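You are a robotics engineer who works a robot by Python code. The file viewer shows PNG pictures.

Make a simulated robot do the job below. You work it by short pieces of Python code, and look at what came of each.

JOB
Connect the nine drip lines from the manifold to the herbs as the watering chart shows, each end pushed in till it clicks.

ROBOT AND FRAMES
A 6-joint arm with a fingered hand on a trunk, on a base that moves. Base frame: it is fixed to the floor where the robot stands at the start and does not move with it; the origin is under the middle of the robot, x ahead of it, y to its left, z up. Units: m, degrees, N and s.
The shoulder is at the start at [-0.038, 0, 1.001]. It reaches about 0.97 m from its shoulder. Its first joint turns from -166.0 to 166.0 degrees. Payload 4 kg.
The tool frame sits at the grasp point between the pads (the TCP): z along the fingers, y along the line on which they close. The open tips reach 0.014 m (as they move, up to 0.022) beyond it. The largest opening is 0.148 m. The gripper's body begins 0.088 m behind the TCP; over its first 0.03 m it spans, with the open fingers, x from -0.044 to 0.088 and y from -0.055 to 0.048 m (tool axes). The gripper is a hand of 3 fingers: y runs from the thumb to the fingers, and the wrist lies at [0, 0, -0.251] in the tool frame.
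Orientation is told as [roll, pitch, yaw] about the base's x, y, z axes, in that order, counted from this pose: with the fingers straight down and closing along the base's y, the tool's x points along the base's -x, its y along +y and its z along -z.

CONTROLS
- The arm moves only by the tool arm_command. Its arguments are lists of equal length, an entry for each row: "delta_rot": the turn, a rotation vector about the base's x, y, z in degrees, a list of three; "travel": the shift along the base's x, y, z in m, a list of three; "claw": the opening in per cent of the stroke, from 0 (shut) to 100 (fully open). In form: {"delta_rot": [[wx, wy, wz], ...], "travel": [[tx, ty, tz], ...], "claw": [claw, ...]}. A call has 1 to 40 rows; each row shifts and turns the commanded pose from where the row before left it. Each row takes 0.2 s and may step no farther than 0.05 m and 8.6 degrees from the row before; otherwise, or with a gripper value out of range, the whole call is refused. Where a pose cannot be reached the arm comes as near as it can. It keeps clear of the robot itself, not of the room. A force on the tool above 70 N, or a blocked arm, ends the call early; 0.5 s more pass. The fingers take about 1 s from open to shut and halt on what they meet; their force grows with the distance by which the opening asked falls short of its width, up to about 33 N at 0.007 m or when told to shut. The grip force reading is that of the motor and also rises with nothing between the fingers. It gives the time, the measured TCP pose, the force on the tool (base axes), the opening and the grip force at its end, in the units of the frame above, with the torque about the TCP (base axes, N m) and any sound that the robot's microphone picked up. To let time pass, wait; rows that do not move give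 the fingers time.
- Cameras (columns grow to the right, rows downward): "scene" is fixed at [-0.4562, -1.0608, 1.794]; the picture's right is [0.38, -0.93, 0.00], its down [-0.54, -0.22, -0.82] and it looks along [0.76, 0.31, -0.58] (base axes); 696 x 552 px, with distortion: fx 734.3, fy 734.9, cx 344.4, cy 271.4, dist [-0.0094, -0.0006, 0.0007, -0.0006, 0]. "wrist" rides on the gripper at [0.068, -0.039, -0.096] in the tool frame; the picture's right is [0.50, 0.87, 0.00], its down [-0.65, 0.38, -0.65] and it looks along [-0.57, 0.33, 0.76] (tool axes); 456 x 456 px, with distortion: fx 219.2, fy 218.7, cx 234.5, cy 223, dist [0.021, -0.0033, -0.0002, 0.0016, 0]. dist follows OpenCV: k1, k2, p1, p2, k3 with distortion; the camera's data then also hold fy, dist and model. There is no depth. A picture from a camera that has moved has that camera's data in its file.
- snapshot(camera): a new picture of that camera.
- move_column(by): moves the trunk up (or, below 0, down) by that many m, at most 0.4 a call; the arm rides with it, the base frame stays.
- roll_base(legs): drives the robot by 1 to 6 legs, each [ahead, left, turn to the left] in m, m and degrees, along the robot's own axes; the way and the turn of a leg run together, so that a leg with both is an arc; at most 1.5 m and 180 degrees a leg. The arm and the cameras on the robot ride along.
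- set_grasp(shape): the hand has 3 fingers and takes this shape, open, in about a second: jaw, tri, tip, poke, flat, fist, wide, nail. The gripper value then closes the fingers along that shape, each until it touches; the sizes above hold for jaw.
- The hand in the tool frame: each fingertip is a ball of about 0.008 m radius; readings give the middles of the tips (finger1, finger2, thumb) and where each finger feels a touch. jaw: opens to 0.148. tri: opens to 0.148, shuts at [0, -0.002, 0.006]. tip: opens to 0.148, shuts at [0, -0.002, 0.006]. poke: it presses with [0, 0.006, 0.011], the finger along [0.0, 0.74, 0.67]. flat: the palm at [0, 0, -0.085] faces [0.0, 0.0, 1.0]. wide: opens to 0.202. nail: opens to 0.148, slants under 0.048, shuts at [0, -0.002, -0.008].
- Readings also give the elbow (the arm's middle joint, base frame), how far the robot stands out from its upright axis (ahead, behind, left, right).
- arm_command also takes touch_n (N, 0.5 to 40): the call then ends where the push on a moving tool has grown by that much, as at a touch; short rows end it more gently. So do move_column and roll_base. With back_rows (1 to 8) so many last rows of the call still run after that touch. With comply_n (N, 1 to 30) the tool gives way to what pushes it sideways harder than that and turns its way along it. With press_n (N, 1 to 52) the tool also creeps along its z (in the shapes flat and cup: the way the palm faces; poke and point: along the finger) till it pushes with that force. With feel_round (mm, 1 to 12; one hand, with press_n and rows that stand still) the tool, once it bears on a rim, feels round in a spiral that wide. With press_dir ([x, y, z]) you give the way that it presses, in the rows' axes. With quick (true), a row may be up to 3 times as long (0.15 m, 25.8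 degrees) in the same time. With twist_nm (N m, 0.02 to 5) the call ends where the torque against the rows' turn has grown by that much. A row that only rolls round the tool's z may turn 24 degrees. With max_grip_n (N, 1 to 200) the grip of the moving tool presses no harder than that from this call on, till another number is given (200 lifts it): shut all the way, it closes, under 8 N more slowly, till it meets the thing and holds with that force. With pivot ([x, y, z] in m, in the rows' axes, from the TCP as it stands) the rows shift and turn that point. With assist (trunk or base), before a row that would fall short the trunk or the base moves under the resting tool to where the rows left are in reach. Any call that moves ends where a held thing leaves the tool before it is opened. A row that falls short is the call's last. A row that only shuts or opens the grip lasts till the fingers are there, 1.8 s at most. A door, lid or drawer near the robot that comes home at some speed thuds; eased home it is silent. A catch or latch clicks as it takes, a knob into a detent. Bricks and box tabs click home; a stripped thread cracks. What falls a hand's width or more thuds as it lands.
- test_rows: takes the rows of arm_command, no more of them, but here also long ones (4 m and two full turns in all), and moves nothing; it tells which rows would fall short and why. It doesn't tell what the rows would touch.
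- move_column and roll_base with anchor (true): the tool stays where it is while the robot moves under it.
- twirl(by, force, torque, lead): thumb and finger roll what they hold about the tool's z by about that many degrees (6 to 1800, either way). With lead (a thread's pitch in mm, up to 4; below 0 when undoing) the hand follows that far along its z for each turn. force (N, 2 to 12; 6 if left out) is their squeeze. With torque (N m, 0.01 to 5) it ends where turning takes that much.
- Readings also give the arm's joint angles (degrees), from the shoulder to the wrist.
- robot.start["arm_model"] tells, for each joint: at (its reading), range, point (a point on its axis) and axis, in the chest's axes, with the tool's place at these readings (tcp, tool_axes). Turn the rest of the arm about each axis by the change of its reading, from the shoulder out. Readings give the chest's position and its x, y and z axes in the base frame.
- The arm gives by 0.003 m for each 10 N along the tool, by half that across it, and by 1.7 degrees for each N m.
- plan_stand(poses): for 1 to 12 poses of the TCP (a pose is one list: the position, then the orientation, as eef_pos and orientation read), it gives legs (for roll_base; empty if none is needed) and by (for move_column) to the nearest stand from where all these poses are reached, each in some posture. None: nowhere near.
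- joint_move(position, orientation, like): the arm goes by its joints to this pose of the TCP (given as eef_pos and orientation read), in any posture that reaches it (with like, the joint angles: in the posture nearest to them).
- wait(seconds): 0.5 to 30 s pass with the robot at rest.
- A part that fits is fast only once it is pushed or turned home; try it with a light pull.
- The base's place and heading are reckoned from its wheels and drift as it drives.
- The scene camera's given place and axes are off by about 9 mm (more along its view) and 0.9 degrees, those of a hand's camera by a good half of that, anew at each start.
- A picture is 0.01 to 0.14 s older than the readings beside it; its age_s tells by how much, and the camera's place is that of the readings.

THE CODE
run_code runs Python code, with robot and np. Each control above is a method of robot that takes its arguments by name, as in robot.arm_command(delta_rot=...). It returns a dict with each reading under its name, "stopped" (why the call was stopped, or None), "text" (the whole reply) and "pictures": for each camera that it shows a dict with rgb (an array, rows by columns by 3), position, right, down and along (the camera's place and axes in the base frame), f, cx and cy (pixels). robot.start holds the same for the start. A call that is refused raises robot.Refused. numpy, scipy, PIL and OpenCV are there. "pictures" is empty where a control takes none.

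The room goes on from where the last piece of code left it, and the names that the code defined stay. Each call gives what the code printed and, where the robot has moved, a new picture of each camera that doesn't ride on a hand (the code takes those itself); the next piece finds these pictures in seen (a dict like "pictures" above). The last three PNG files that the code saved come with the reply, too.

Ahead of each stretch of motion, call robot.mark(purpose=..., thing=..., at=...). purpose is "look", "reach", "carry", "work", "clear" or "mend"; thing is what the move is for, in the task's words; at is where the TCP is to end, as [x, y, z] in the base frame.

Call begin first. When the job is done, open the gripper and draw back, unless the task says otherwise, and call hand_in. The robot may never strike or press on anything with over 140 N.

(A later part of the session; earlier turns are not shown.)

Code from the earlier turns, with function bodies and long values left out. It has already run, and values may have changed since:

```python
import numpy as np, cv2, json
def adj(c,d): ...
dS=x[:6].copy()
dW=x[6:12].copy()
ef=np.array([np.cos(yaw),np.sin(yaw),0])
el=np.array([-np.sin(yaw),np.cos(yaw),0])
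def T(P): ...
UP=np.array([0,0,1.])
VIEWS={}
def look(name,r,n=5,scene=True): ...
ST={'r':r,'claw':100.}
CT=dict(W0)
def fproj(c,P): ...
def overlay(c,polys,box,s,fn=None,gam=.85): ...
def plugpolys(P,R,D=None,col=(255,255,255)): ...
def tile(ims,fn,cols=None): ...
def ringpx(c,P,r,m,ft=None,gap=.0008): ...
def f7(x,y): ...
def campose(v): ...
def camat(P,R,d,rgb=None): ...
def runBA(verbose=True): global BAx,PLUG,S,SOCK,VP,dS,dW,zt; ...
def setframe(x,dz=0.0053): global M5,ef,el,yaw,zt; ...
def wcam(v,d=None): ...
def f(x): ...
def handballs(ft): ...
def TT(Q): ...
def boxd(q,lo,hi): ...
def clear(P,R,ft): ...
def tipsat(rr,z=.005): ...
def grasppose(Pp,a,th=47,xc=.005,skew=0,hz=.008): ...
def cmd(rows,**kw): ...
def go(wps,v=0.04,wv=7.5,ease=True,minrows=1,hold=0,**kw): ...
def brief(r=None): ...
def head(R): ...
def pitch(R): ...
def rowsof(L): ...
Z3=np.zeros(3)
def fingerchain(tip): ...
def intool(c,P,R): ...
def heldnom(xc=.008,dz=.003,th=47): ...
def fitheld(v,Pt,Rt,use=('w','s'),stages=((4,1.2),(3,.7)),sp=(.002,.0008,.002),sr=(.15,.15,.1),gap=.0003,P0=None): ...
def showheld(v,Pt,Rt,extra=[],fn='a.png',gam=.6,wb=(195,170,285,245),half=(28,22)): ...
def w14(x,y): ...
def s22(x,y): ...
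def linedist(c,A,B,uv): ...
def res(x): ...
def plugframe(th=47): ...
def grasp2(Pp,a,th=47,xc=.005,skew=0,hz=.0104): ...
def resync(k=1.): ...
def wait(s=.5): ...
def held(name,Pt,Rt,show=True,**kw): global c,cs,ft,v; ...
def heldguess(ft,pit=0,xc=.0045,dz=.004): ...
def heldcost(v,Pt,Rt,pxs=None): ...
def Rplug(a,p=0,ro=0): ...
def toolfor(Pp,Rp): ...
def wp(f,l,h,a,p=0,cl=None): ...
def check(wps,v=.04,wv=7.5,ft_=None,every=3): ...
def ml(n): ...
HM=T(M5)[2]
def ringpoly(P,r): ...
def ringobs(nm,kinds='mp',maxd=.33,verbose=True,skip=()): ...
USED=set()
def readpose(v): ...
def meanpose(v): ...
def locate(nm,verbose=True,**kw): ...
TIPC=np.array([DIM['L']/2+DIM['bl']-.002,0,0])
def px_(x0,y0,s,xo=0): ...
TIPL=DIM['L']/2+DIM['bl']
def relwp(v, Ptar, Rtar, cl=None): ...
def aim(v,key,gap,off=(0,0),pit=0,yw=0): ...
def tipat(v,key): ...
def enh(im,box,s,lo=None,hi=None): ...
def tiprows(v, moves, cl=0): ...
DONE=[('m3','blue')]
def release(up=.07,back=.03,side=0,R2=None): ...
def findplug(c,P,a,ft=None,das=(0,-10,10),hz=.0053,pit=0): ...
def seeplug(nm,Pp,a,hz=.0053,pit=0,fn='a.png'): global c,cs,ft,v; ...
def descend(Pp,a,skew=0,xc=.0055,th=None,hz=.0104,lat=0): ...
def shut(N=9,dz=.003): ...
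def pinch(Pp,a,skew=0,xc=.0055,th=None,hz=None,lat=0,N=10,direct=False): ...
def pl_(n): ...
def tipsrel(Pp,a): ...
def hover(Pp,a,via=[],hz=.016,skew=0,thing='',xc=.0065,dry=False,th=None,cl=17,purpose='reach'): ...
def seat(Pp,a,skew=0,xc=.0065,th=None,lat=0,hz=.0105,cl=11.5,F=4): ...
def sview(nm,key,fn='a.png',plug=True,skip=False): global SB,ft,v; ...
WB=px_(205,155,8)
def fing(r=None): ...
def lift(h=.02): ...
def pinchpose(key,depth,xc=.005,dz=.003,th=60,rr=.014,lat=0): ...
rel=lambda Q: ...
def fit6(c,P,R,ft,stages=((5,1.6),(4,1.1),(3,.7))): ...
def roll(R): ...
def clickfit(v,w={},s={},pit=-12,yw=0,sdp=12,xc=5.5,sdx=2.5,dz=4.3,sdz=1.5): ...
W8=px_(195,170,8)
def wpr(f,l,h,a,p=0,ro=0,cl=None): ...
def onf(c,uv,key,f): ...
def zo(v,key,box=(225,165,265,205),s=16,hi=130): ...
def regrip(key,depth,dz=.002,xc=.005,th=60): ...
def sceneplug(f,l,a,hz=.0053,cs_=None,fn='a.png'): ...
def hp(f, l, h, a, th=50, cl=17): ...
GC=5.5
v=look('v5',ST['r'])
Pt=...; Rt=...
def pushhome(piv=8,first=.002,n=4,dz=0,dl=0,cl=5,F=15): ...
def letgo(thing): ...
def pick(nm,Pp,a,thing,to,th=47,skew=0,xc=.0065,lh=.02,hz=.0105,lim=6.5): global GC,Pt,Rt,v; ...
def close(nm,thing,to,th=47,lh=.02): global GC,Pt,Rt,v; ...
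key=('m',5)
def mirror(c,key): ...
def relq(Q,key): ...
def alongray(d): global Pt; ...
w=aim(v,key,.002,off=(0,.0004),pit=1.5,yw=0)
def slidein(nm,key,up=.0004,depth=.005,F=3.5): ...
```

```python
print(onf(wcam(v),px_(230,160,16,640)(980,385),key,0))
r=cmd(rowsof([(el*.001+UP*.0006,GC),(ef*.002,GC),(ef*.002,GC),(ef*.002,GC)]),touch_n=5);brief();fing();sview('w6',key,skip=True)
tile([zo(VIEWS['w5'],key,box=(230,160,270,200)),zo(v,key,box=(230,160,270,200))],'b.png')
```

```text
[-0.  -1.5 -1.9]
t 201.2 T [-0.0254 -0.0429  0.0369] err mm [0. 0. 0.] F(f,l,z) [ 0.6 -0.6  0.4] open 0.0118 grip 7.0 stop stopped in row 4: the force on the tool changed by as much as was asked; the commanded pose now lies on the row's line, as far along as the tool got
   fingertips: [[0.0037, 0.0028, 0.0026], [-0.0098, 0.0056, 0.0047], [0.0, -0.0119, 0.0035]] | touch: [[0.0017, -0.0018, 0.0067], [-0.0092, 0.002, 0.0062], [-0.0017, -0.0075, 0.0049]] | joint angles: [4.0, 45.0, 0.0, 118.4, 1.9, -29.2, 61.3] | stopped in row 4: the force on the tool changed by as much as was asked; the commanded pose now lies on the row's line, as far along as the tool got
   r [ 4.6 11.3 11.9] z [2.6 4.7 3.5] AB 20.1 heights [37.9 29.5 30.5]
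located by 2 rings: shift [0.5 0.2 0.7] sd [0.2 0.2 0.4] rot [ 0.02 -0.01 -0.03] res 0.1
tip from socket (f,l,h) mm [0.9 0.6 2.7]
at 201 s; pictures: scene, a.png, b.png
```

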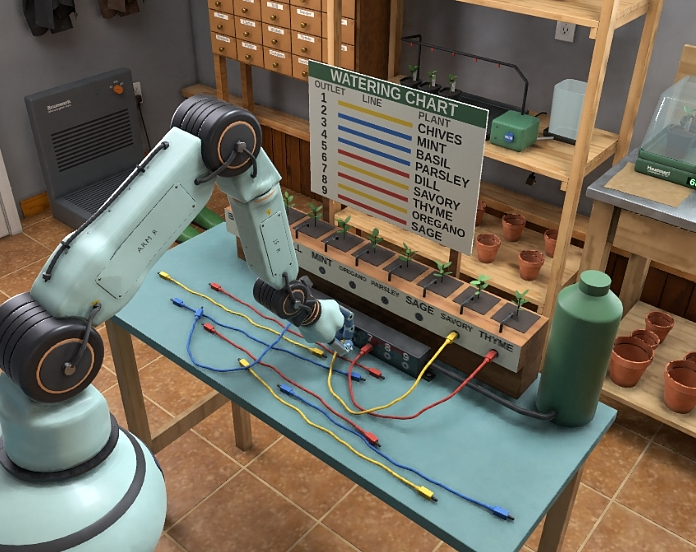

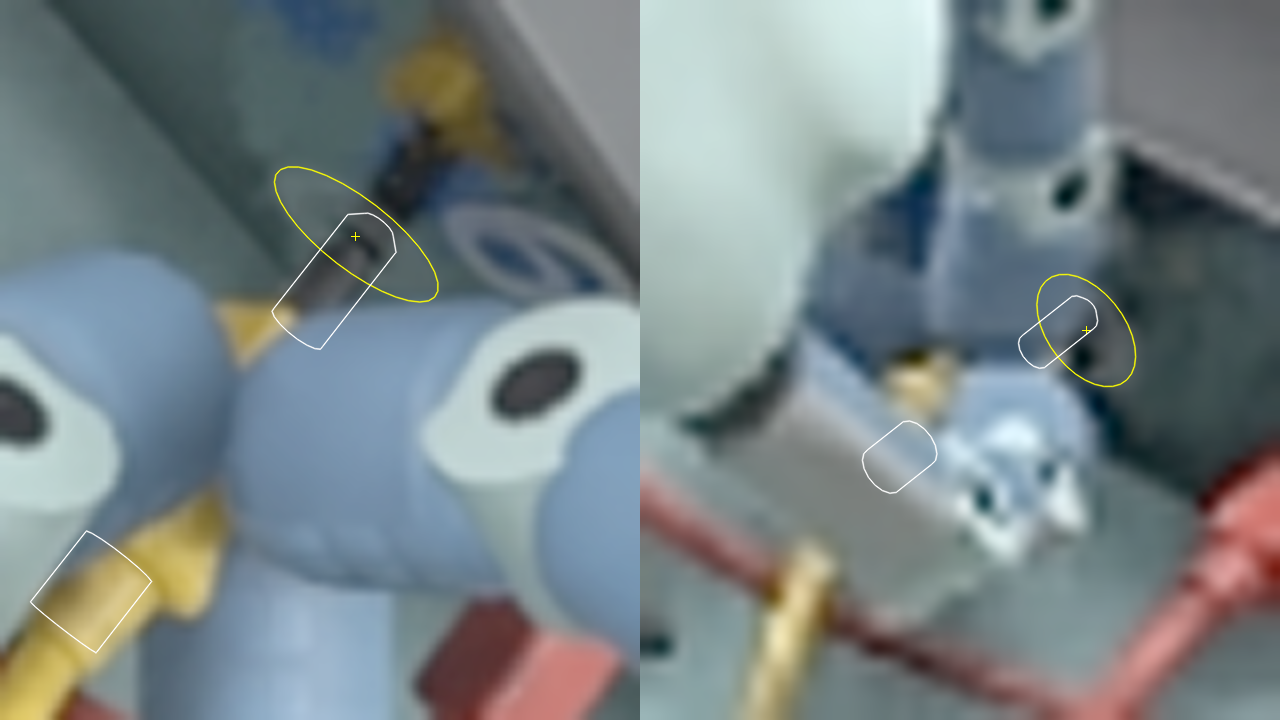

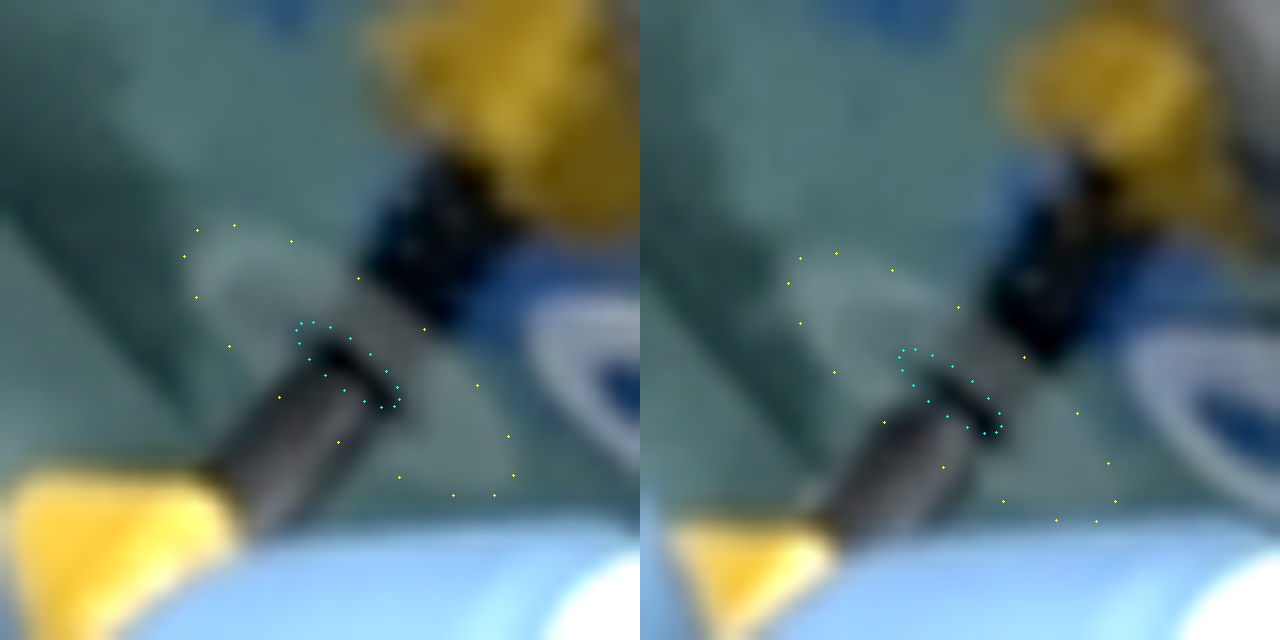

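```python
c=wcam(v);cs=adj(v['s'],dS);Z=px_(230,160,16,640)
for p in[(935,445),(940,438),(930,452)]: print(p,onf(c,Z(*p),key,-.0023))
print('contact',onf(c,Z(955,420),key,0))
print('scene',onf(cs,SB(1082,358),key,-.002))
u=fproj(cs,SOCK[key])[0].astype(int)
ims=[]
for n in('w3','w4','w5','w6'):
    cs_=adj(VIEWS[n]['s'],dS);ims.append(overlay(dict(cs_,rgb=enh(cs_['rgb'],(0,0,696,552),1,lo=10,hi=150)),[(ringpoly(SOCK[key],.0083),(255,255,0),'line'),(SOCK[key][None],(255,255,0),'pt')],(u[0]-10,u[1]-8,u[0]+8,u[1]+10),20,gam=1))
tile(ims,'b.png')
```

```text
(935, 445) [-2.3 -0.6  0.6]
(940, 438) [-2.3  0.   1.5]
(930, 452) [-2.3 -1.2 -0.3]
contact [ 0.  -2.  -1.5]
scene [-2.  -1.1 -2.9]
at 201 s; pictures: b.png
```

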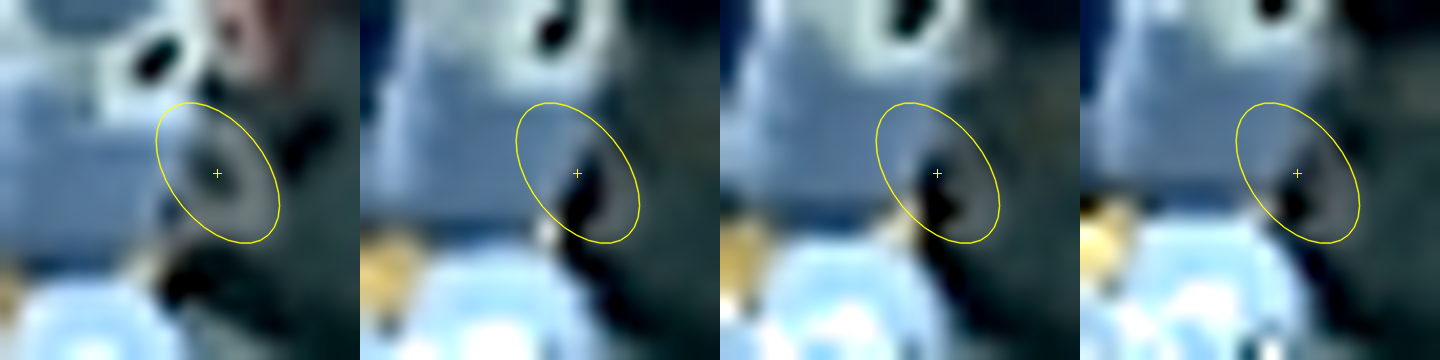

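```python
P,R=meanpose(v);ft=np.array(v['r']['fingertips']);ab=P+R@((ft[1]+ft[2])/2);print('AB',relq(ab,key))
tip=SOCK[key]-el*.0015-UP*.0017
Rp=Rplug(-1,-8,0);Pt,Rt=R.T@(tip-Rp[:,0]*TIPL-P),R.T@Rp
showheld(v,Pt,Rt,wb=(200,170,280,245),fn='b.png')
w=aim(v,key,.002,off=(0,.0004),pit=1,yw=0)
Pc,Rc_=ST['cmd']
r=go([(Pc-ef*.002,None,7),(w[0],w[1],7)],v=.004,wv=4,max_grip_n=6);GC=7;brief();fing()
sview('w7',key)
```

```text
AB [-27.2   2.1   9.8]
held at [-0.0225 -0.0459  0.023 ] head -1.0 pitch -8.0 roll 0.0
t 202.6 T [-0.0303 -0.0414  0.0356] err mm [-0.2  0.5  0.8] F(f,l,z) [ 0.2  0.2 -0.5] open 0.0114 grip 6.4 stop None
   fingertips: [[0.0053, 0.0032, 0.0024], [-0.0086, 0.006, 0.0049], [0.0, -0.012, 0.0047]] | touch: [-, [-0.0069, 0.0028, 0.0063], [-0.0025, -0.0077, 0.0055]] | joint angles: [4.4, 48.7, 0.0, 122.5, -0.4, -46.6, 63.0]
   r [ 6.2 10.5 12. ] z [2.4 4.9 4.7] AB 19.9 heights [38.8 28.7 28.3]
located by 2 rings: shift [ 0.  -0.5  0.1] sd [0.3 0.2 0.4] rot [ 0.02 -0.01 -0.04] res 0.2
tip from socket (f,l,h) mm [-1.6  0.5  0.5]
at 203 s; pictures: scene, b.png, a.png
```

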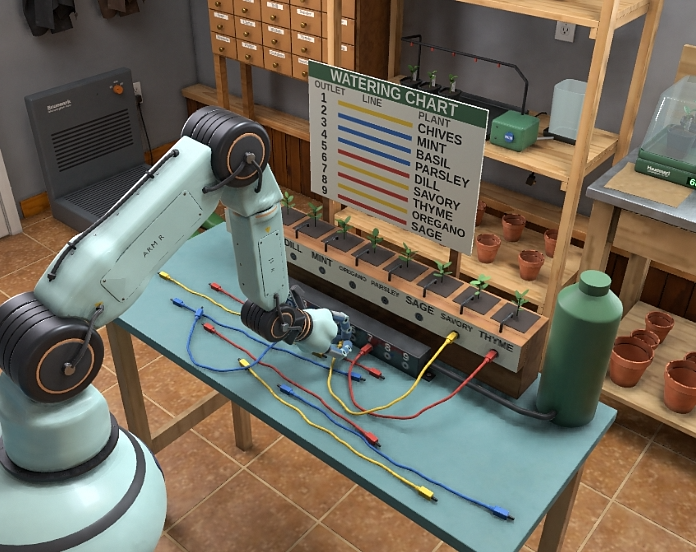

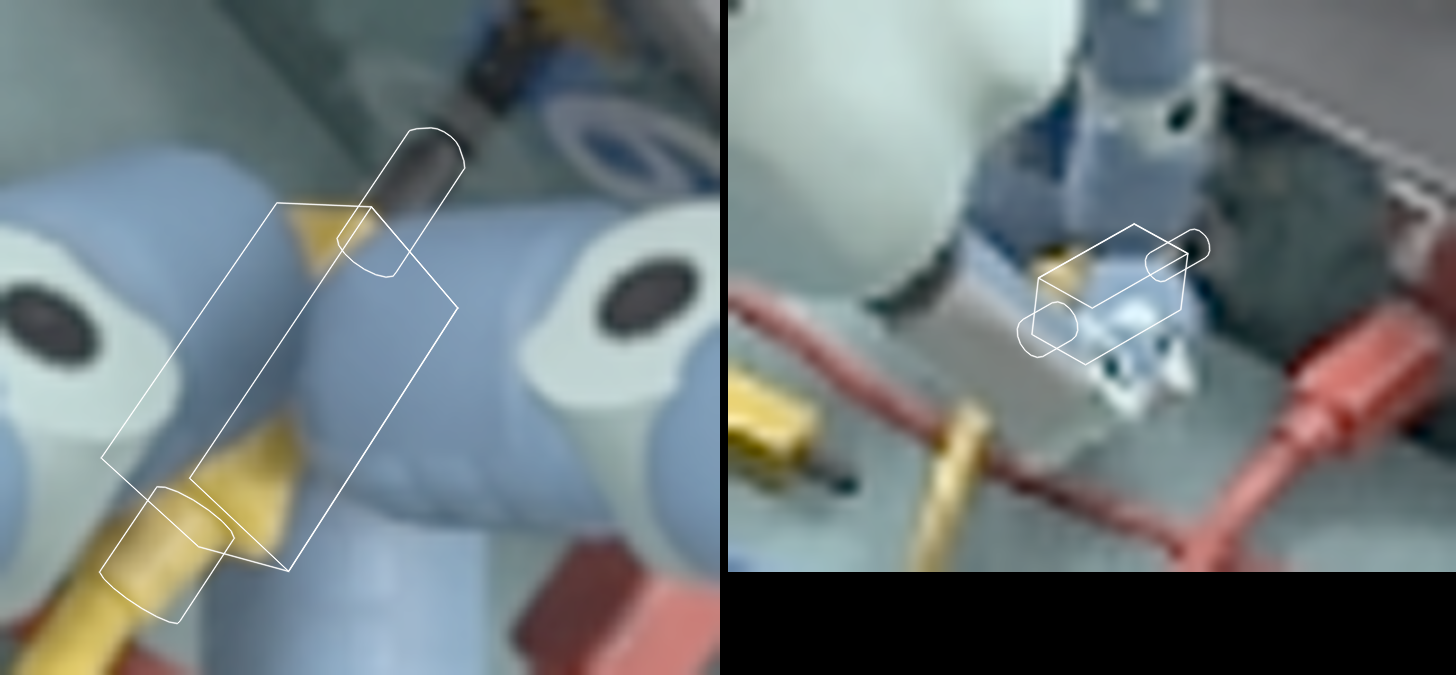

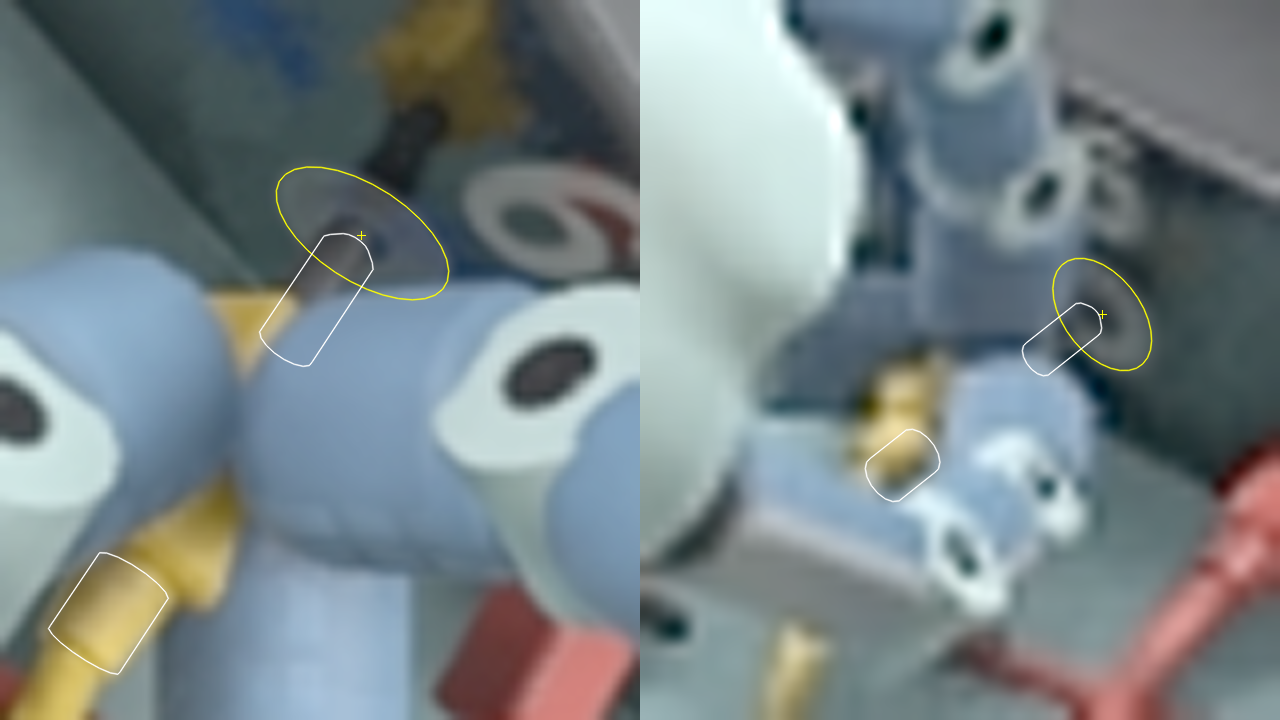

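```python
r=cmd(rowsof([(-el*.0008+ef*.0005,GC),(ef*.002,GC),(ef*.002,GC),(ef*.002,GC)]),touch_n=4);brief();fing();sview('w8',key,skip=True)
tile([zo(VIEWS['w7'],key,box=(230,165,270,205)),zo(v,key,box=(230,165,270,205))],'b.png')
```

```text
t 203.9 T [-0.0254 -0.0426  0.036 ] err mm [-1.8  0.6  1.2] F(f,l,z) [-4.  -0.5 -0.3] open 0.0106 grip 5.7 stop None
   fingertips: [[0.0065, 0.0026, 0.0029], [-0.0086, 0.006, 0.0049], [0.0, -0.012, 0.0047]] | touch: [-, [-0.0081, 0.0007, 0.0063], [-0.0021, -0.0079, 0.0051]] | joint angles: [4.5, 48.9, 0.0, 121.5, -0.5, -45.6, 63.0]
   r [ 6.9 10.5 12. ] z [2.9 4.9 4.7] AB 19.9 heights [39.4 29.1 28.7]
located by 3 rings: shift [ 0.2 -0.3  0. ] sd [0.1 0.1 0.2] rot [-0.02 -0.01 -0.05] res 0.5
tip from socket (f,l,h) mm [ 3.7 -0.6  0.5]
at 204 s; pictures: scene, a.png, b.png
```

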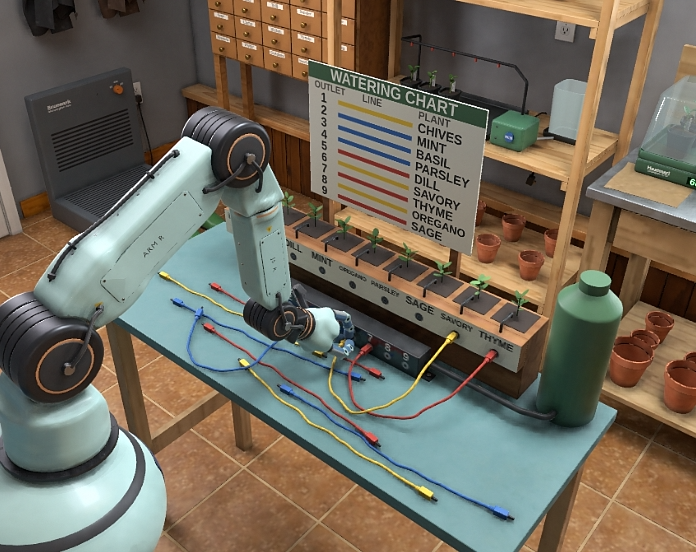

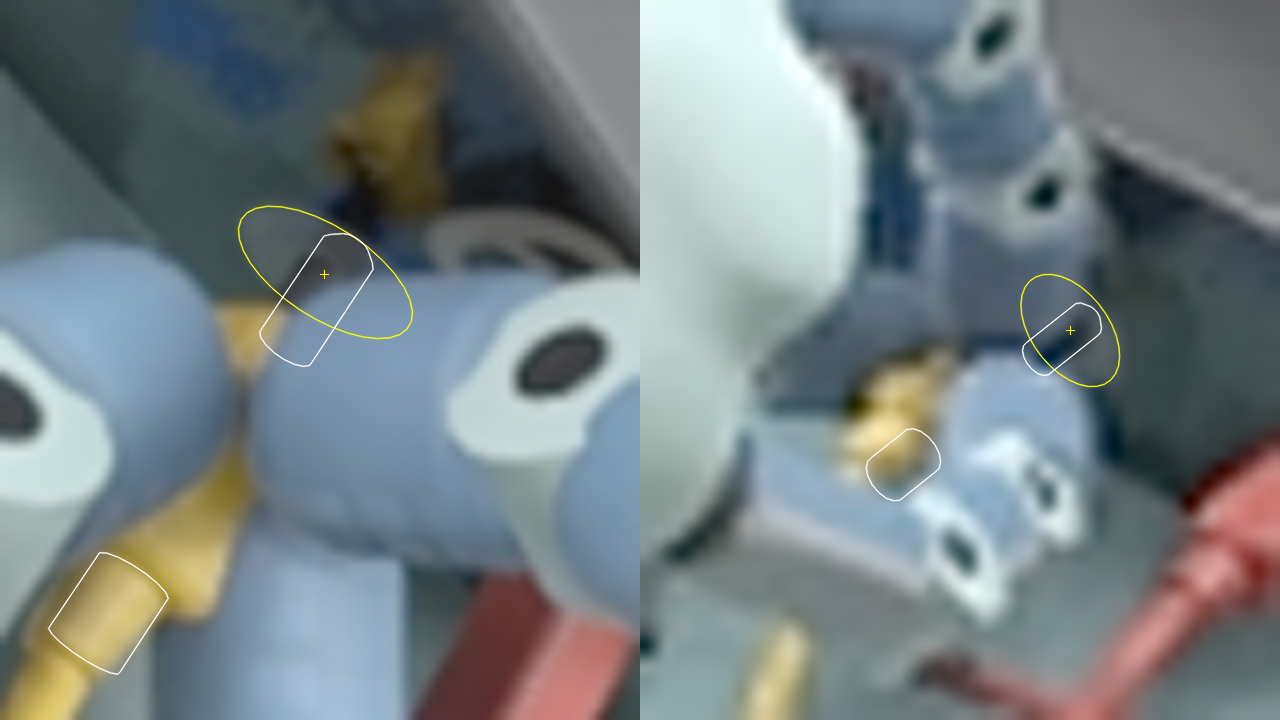

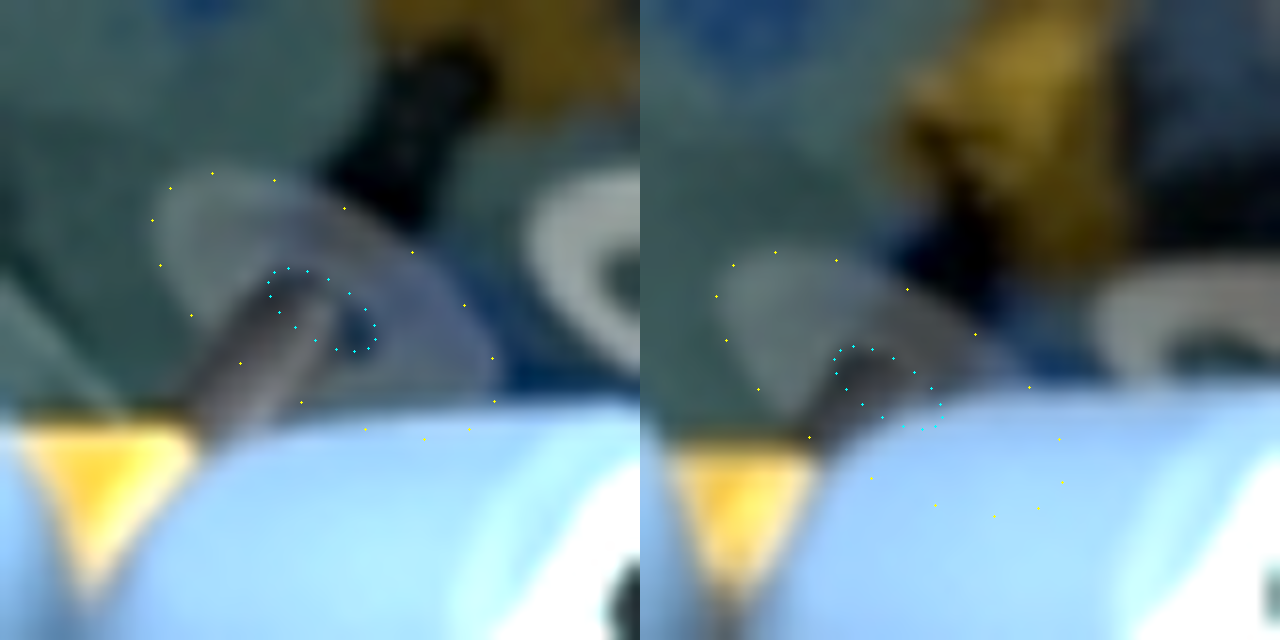

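```python
r=pushhome(piv=4,dz=-.002,n=3,first=.003)
sview('w9',key,skip=True,plug=False)
P,R=meanpose(v);print('tips rel socket',((TT(P+ft@R.T)-T(SOCK[key]))*1e3).round(1))
```

```text
t 205.4 T [-0.0147 -0.0423  0.0345] err mm [-2.5  1.2  1.8] F(f,l,z) [-7.7 -0.3  4.1] open 0.0101 grip 13.3 stop None
   fingertips: [[0.002, 0.002, 0.0007], [-0.0086, 0.006, 0.0049], [0.0009, -0.0118, 0.0041]] | touch: [[0.0003, -0.0018, 0.0092], [-0.0079, 0.003, 0.0076], [-0.0022, -0.0072, 0.003]] | joint angles: [4.5, 51.1, 0.0, 120.5, -0.6, -50.8, 63.4] | heard: snap
   r [ 2.7 10.5 11.8] z [0.7 4.9 4.1] AB 20.2 heights [36.3 27.7 28.4]
located by 4 rings: shift [ 0.1 -0.6  1.5] sd [0.1 0.1 0.2] rot [-0.06  0.02 -0.06] res 0.6
tip from socket (f,l,h) mm [14.3 -1.2  2.1]
tips rel socket [[-12.6   0.6  15.8]
 [-14.4  -7.7   7.2]
 [-13.3  12.4   7.9]]
at 205 s; pictures: scene, a.png
```

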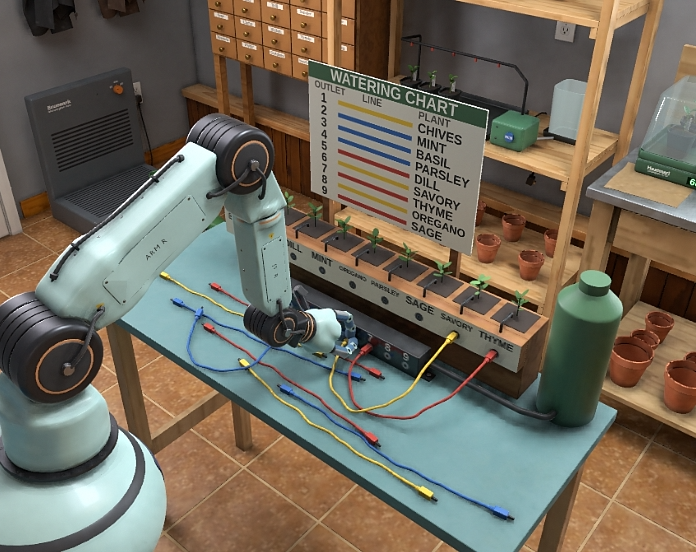

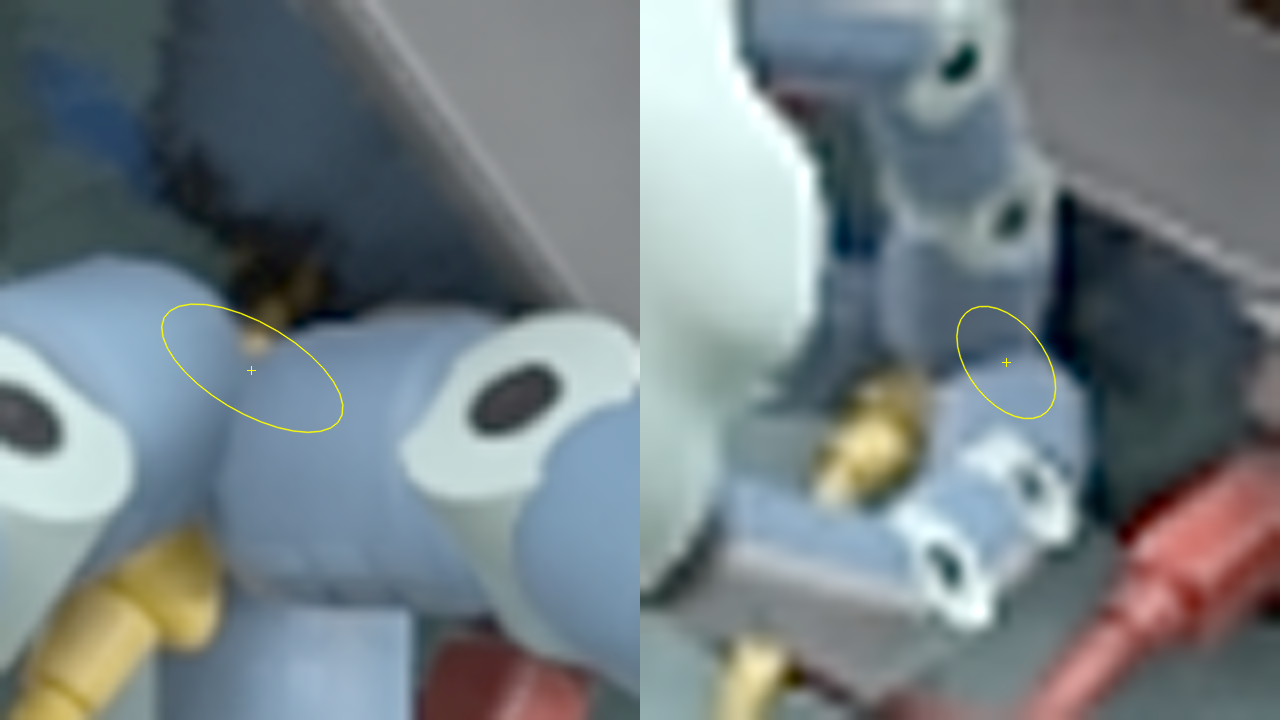

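```python
USED.add(key);DONE.append('outlet 6 yellow (line 6 complete)')
def close(nm,thing,to,th=47,lh=.02):
    global v,Pt,Rt,GC
    r=cmd(rowsof([(-UP*.0009,GC),(-UP*.0009,GC)]+[(Z3,GC)]*2),max_grip_n=6);brief();fing()
    robot.mark(purpose='carry',thing=thing,at=list(SOCK[to]-ef*.03+UP*.01))
    r=lift(lh)
    Pt,Rt=heldguess(r['fingertips'],47-th,.006,.0050);Pt,Rt=held(nm+'b',Pt,Rt,sp=(.002,.001,.0015),sr=(.05,.3,.1));return True
Pp,a=sceneplug(-.191,-.035,90,cs_=adj(v['s'],dS),fn='b.png')
Pp=Pp+el*.001
via=[hp(-.035,-.045,.06,3,52,16),hp(-.12,-.045,.105,45,48)]
r=letgo('yellow line at outlet 6')
hover(Pp,a,via=via,th=46,thing='left plug of the free blue line (line 4)')
Pp,a=seeplug('x1',Pp,a);q=tipsrel(Pp,a)
```

```text
plug [-0.1912 -0.0364  0.0053] head 97.0 e 10.6
t 207.2 T [-0.0228 -0.0424  0.0327] err mm [-0.7  0.5 -0. ] F(f,l,z) [-4.   0.7 -1.3] open 0.0245 grip 0.1 stop None
   fingertips: [[0.0156, 0.0096, 0.0049], [-0.0168, 0.0104, 0.0057], [-0.0003, -0.0198, 0.0068]] | touch: [[0.023, 0.0081, 0.0103], -, -] | joint angles: [4.6, 51.2, 0.0, 121.9, -0.8, -52.3, 63.4]
   r [18.3 19.8 19.8] z [4.9 5.7 6.8] AB 34.4 heights [44.4 21.2 21.1]
rows 16 min [   6.   36.    0.  102. -135.  -63.   63.] max [ 29.  53.   0. 128.  -7. -45.  85.] step 13.3 ikerr 0.0000 {'man': (4.0, 'f12', 1), 'table': (15.1, 'f22', 16)}
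at grasp {'table': (np.float64(0.2), 'f22')}
t 210.9 T [-0.1896 -0.0383  0.035 ] err mm [ 0.8 -0.  -0.8] F(f,l,z) [ 0.1 -0.3 -0.7] open 0.0244 grip 0.1 stop None
   fingertips: [[0.0164, 0.0096, 0.0061], [-0.0178, 0.0102, 0.0062], [-0.0003, -0.0198, 0.0068]] | joint angles: [26.3, 53.0, 0.0, 102.2, -133.8, -61.0, 78.5]
plug [-0.1922 -0.0335  0.0053] head 93.4 e 9.8 shift [-1.   1.9  0. ]
tips rel plug [[13.7, -2.0, 38.6], [-5.4, -20.4, 17.0], [-6.8, 14.3, 17.3]]
at 211 s; pictures: scene, b.png, a.png
```

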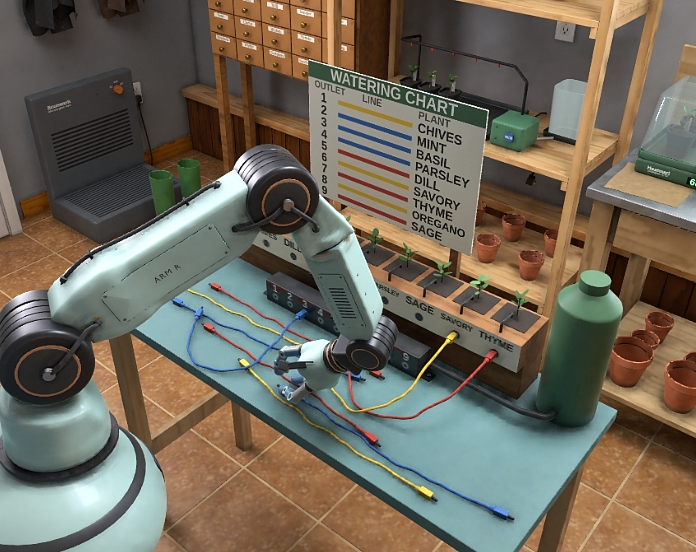

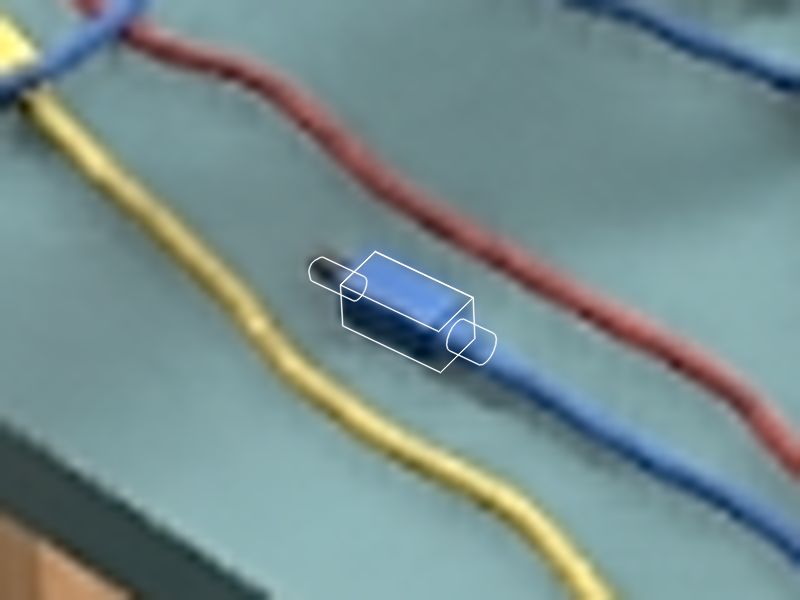

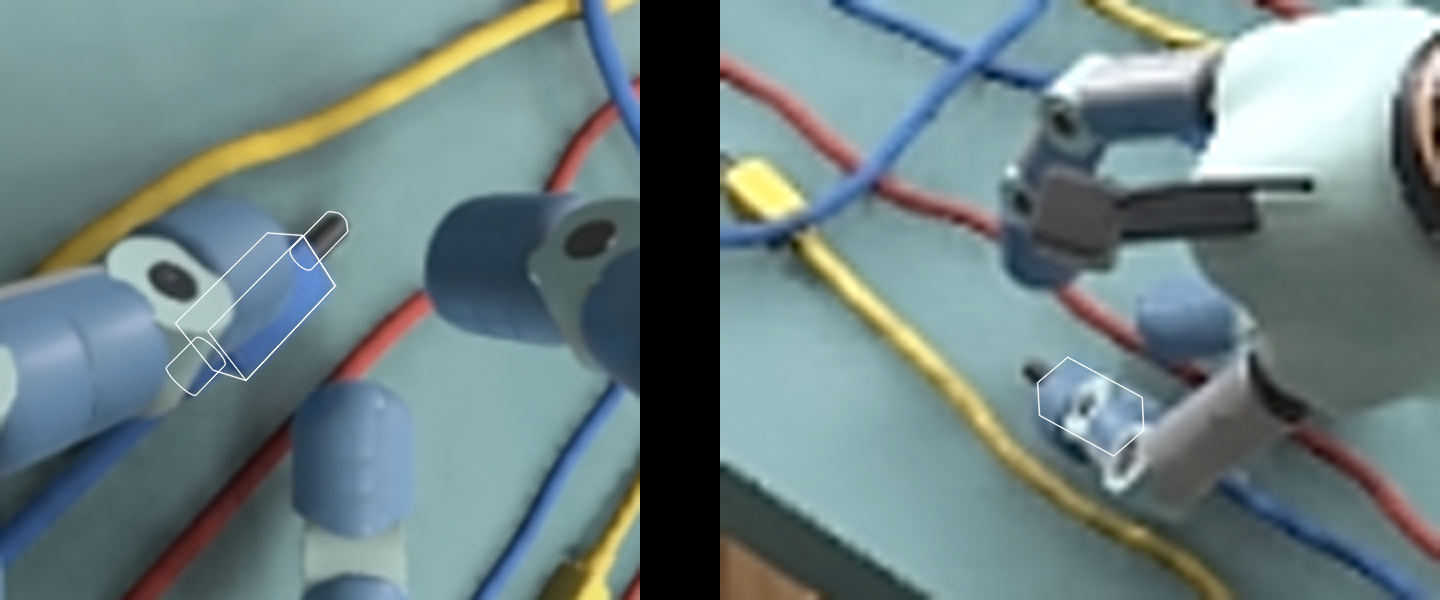

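```python
key=('m',3)
pick('x2',Pp,a,'blue line to outlet 4',key,th=46,skew=0)
```

```text
t 213.7 T [-0.1926 -0.0374  0.0206] err mm [0. 0. 0.] F(f,l,z) [0.2 0.1 1.5] open 0.0145 grip 1.9 stop None
   fingertips: [[0.0099, 0.0053, 0.004], [-0.0122, 0.008, 0.0054], [-0.0001, -0.0136, 0.0044]] | touch: [-, [-0.0086, 0.0018, 0.0047], [-0.0034, -0.0091, 0.0052]] | joint angles: [27.0, 54.1, 0.0, 103.8, -130.9, -58.3, 77.3]
   r [11.2 14.6 13.6] z [4.  5.4 4.4] AB 24.8 heights [25.9 11.9 12.8]
tips rel plug [[6.7, 1.4, 20.5], [-4.7, -11.7, 6.5], [-5.6, 13.1, 7.5]]
NOT SEATED
at 214 s; pictures: scene, a.png
```

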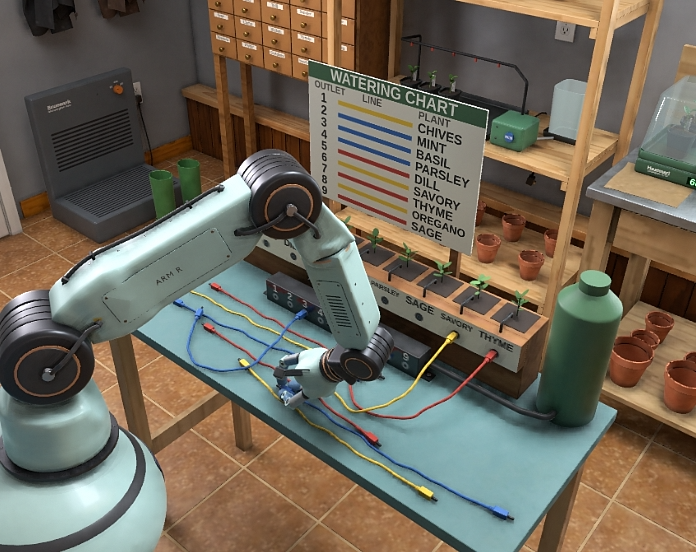

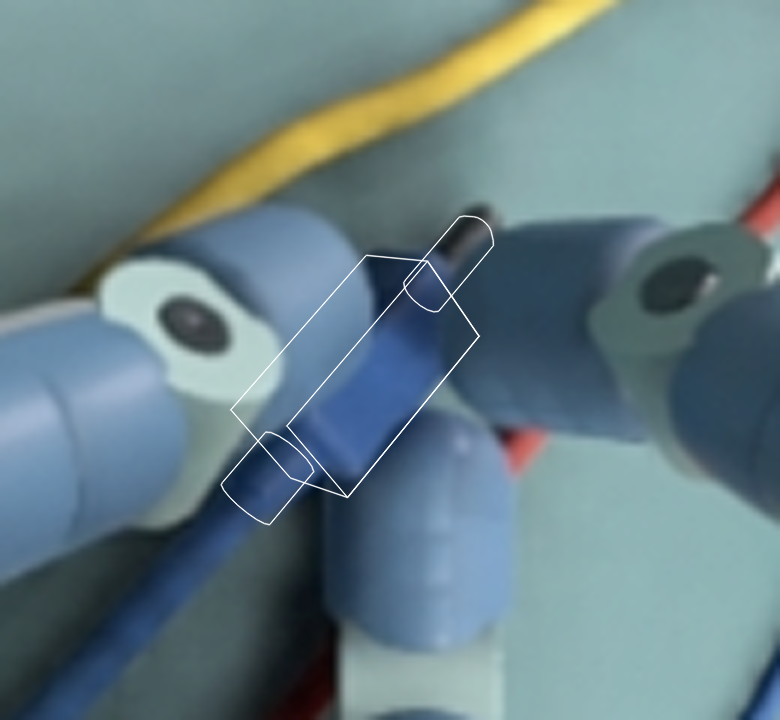

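```python
r=cmd(rowsof([(Z3,12.7),(-UP*.001,12.7)]));r=cmd(rowsof([(Z3,12.7)]*2),press_n=4,press_dir=[0,0,-1]);brief();fing()
v=look('x2c',ST['r'],n=2,scene=False);q=tipsrel(Pp,a)
if q[1:,2].max()<6.2: close('x2','blue line to outlet 4',key,46)
```

```text
t 214.9 T [-0.1935 -0.0381  0.0205] err mm [0. 0. 0.] F(f,l,z) [-0.5  0.8  2.2] open 0.0183 grip 0.2 stop None
   fingertips: [[0.0111, 0.0078, 0.0048], [-0.0137, 0.0092, 0.0048], [0.0001, -0.0147, 0.0049]] | touch: [-, -, [-0.005, -0.0166, 0.0143]] | joint angles: [27.0, 54.2, 0.0, 103.8, -130.8, -58.2, 77.2]
   r [13.5 16.5 14.7] z [4.8 4.8 4.9] AB 27.6 heights [26.9 11.7 12.1]
tips rel plug [[8.1, 0.3, 20.7], [-6.4, -13.0, 5.5], [-6.3, 14.6, 6.0]]
t 216.1 T [-0.1921 -0.0386  0.0176] err mm [ 1.2 -0.8 -1.1] F(f,l,z) [-0.6 -1.7  3.4] open 0.0145 grip 6.1 stop None
   fingertips: [[0.0052, 0.0029, 0.0021], [-0.0103, 0.0089, 0.0038], [-0.0001, -0.0127, 0.0044]] | touch: [[0.0007, 0.0063, 0.0099], [-0.0087, 0.0039, 0.0049], [-0.0032, -0.0101, 0.0082]] | joint angles: [26.9, 54.4, 0.0, 103.6, -130.8, -58.1, 77.2]
   r [ 6.  13.6 12.7] z [2.1 3.8 4.4] AB 23.9 heights [20.4 11.5 10.2]
t 217.3 T [-0.1935 -0.0375  0.0387] err mm [0.1 0.6 0. ] F(f,l,z) [-1.   0.4 -0.4] open 0.0112 grip 3.1 stop None
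   fingertips: [[0.0084, 0.0045, 0.004], [-0.0101, 0.0083, 0.0049], [-0.0003, -0.0124, 0.0064]] | touch: [-, [-0.008, 0.0029, 0.0052], [-0.0021, -0.0076, 0.0069]] | joint angles: [26.9, 51.6, 0.0, 105.1, -131.4, -58.9, 78.3]
   r [ 9.5 13.1 12.4] z [4.  4.9 6.4] AB 23.0 heights [42.8 31.8 29.8]
fit e 13.1 [-0.4559 -0.2237] in hand [10.1 -1.8 -4.1] rpy [ 0.8 -3.7  0.4] tips [  3.    1.8  18.7  -6.8 -10.6   8.3  -6.8  12.2   6. ]
held at [-0.193  -0.0304  0.023 ] head 94.0 pitch 2.6 roll 0.9
at 218 s; pictures: scene, a.png
```

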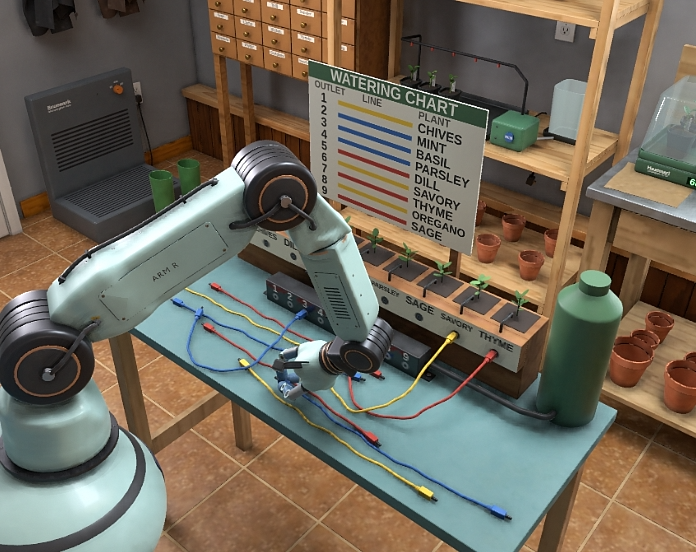

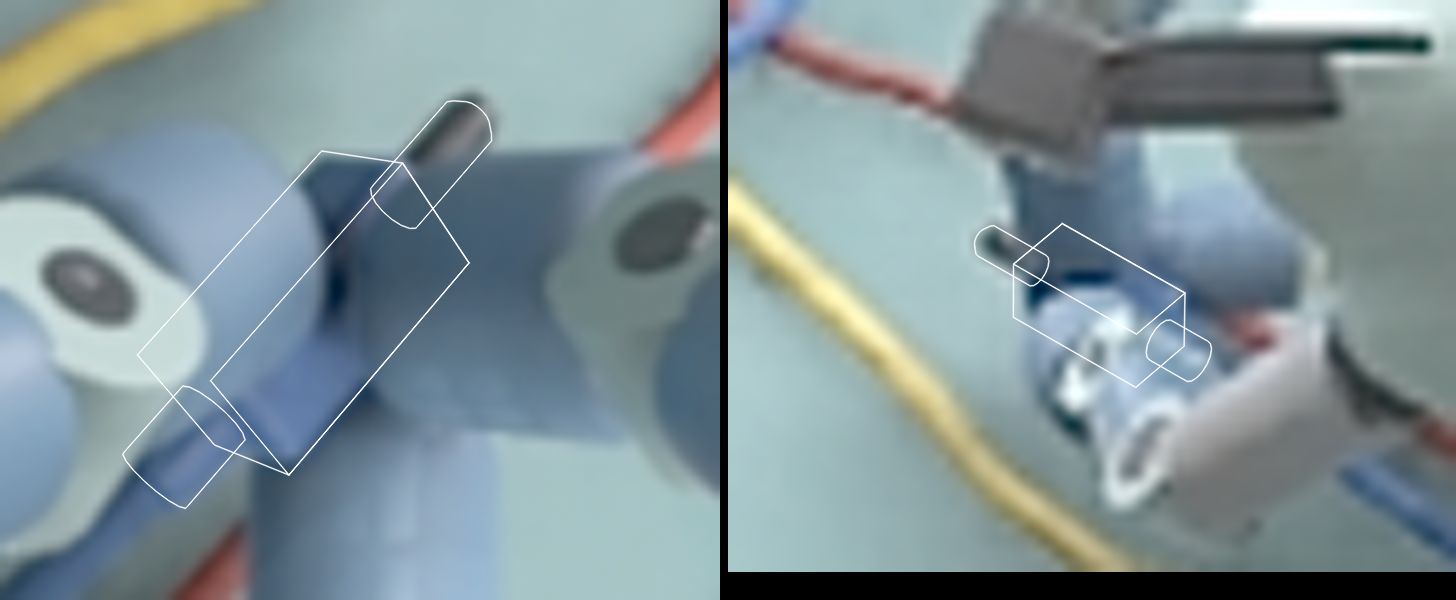

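```python
resync();l0=T(SOCK[key])[1];LAT0=-.9
Pt,Rt=clickfit(v,w=dict(tip=W8(468,122),rel=W8(160,478),rrt=W8(287,462),flb=W8(322,156)),xc=5.5,sdx=1.5,pit=2,sdp=6,dz=5.8,sdz=.7)
wps=[wpr(-.18,.015,.037,65,1,0,5.8),wpr(-.115,.043,.04,18,1),wpr(-.031,l0,HM+.0005,0,1)]
rows=check(wps,v=.028,wv=7.5);GC=5.8;rows['claw']=[GC]*len(rows['claw'])
r=cmd(rows);brief();fing()
sview('x3',key)
```

```text
xc,lat,dz,yaw,pitch,roll [ 5.  -0.4  6.1  1.4  4.4  1.2] res [-0.4  0.8  0.5  0.2  0.4  0.2 -0.5  0.3 -0.2  0.2  0.6  0.5  0.8 -0.6]
rows 15 min [  -7.   41.    0.  108. -127.  -56.   57.] max [ 27.  50.   0. 138.  11. -37.  78.] step 12.1 ikerr 0.0000 {'table': (17.7, 'th2', 15), 'man': (18.6, 'f12', 15)}
t 221.2 T [-0.0387  0.0467  0.0334] err mm [-0.7  0.9 -2.5] F(f,l,z) [ 0.6 -0.   0.1] open 0.0085 grip 2.0 stop None
   fingertips: [[0.0084, 0.0045, 0.004], [-0.0094, 0.0087, 0.0065], [0.0009, -0.0119, 0.0067]] | touch: [-, [-0.007, 0.0023, 0.0048], [-0.0007, -0.0077, 0.0057]] | joint angles: [-7.0, 46.4, 0.0, 121.9, 10.9, -37.8, 57.0]
   r [ 9.5 12.8 11.9] z [4.  6.5 6.7] AB 23.0 heights [37.1 26.1 24.9]
located by 2 rings: shift [-0.1 -1.1  0.8] sd [0.2 0.2 0.3] rot [ 0.01 -0.01 -0.03] res 0.1
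tip from socket (f,l,h) mm [-9.5 -0.6 -1.3]
at 221 s; pictures: scene, a.png
```

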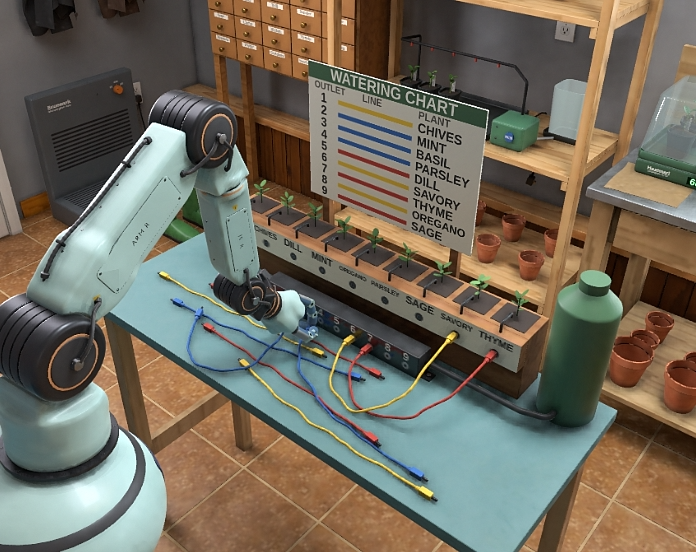

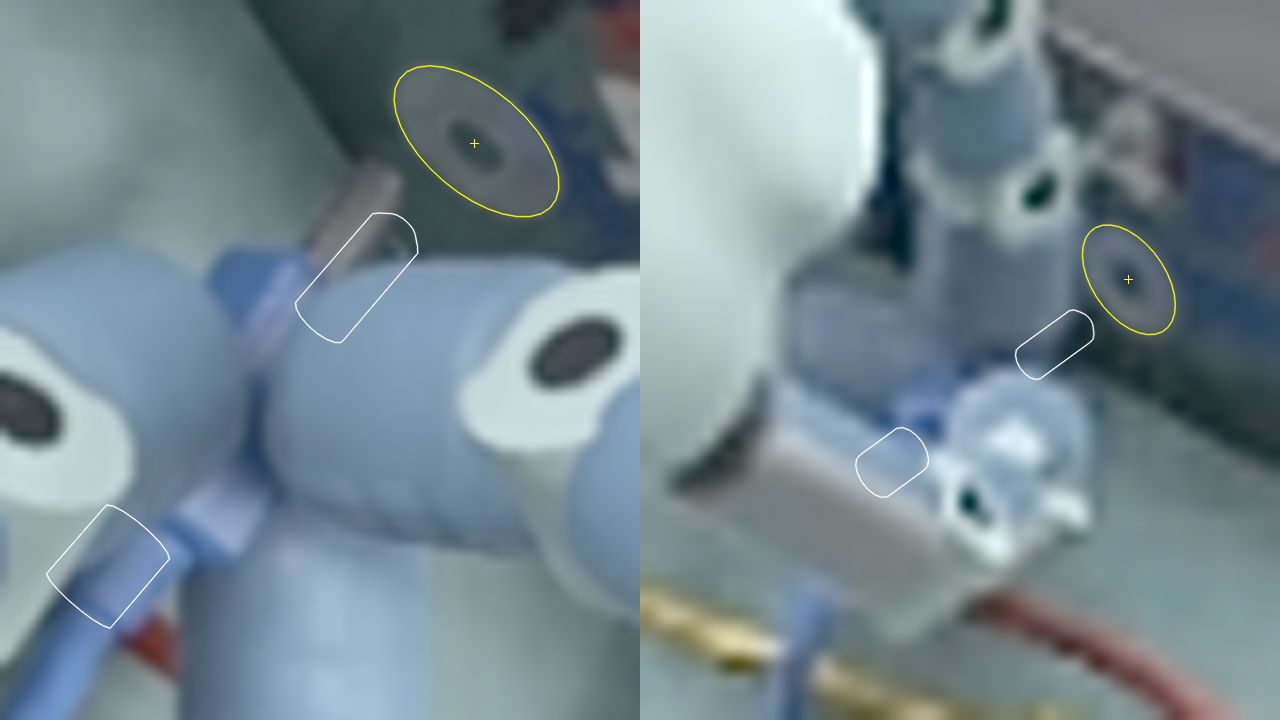

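```python
def mview(key,fn='b.png',box=(225,135,295,205),s=10):
    global MB
    c=wcam(v);P,R=meanpose(v);Pw,Rw=P+R@Pt,R@Rt;im=enh(c['rgb'],(0,0,456,456),1,lo=10,hi=140);MB=px_(box[0],box[1],s)
    M=np.eye(3)-2*np.outer(ef,ef);tip=Pw+Rw@TIPC;mir=lambda Q:SOCK[key]+(Q-SOCK[key])@M
    barb=plugpolys(Pw,Rw)[2][0];pol=[(barb,(255,255,255),'hull'),(tip[None],(255,255,255),'pt'),(SOCK[key][None],(255,255,0),'pt')]
    if key[0]=='m': pol+=[(mir(barb),(0,255,255),'hull'),(mir(tip[None]),(0,255,255),'pt')]
    cs=adj(v['s'],dS);u=fproj(cs,SOCK[key])[0].astype(int)
    tile([overlay(dict(c,rgb=im),pol,box,s,gam=1),overlay(dict(cs,rgb=enh(cs['rgb'],(0,0,696,552),1,lo=10,hi=170)),[(Q,col,'pt') for Q,col,m in pol if m=='pt'],(u[0]-20,u[1]-12,u[0]+12,u[1]+20),22,gam=1)],fn)
Pt,Rt=clickfit(v,w=dict(tip=WB(378,186),rel=WB(92,598),rrt=WB(238,555),rlt=WB(170,515),flt=WB(308,255),flb=WB(225,252)),xc=5,sdx=1.5,pit=2,sdp=6,dz=5.9,sdz=.7,yw=6)
showheld(v,Pt,Rt,wb=(200,165,280,240));tipat(v,key);mview(key)
```

```text
xc,lat,dz,yaw,pitch,roll [ 5.  -0.8  5.9 11.9  6.   5. ] res [ 0.   0.1  0.   1.   0.7  0.8 -1.4  0.7  2.2  0.1 -0.3  1.9 -2.  -1.3  1.   0.3  1.3 -2.1]
held at [-0.0309  0.0457  0.0201] head 10.2 pitch 2.4 roll 4.4
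tip from socket (f,l,h) mm [-8.5  4.9 -0.4]
at 221 s; pictures: a.png, b.png
```

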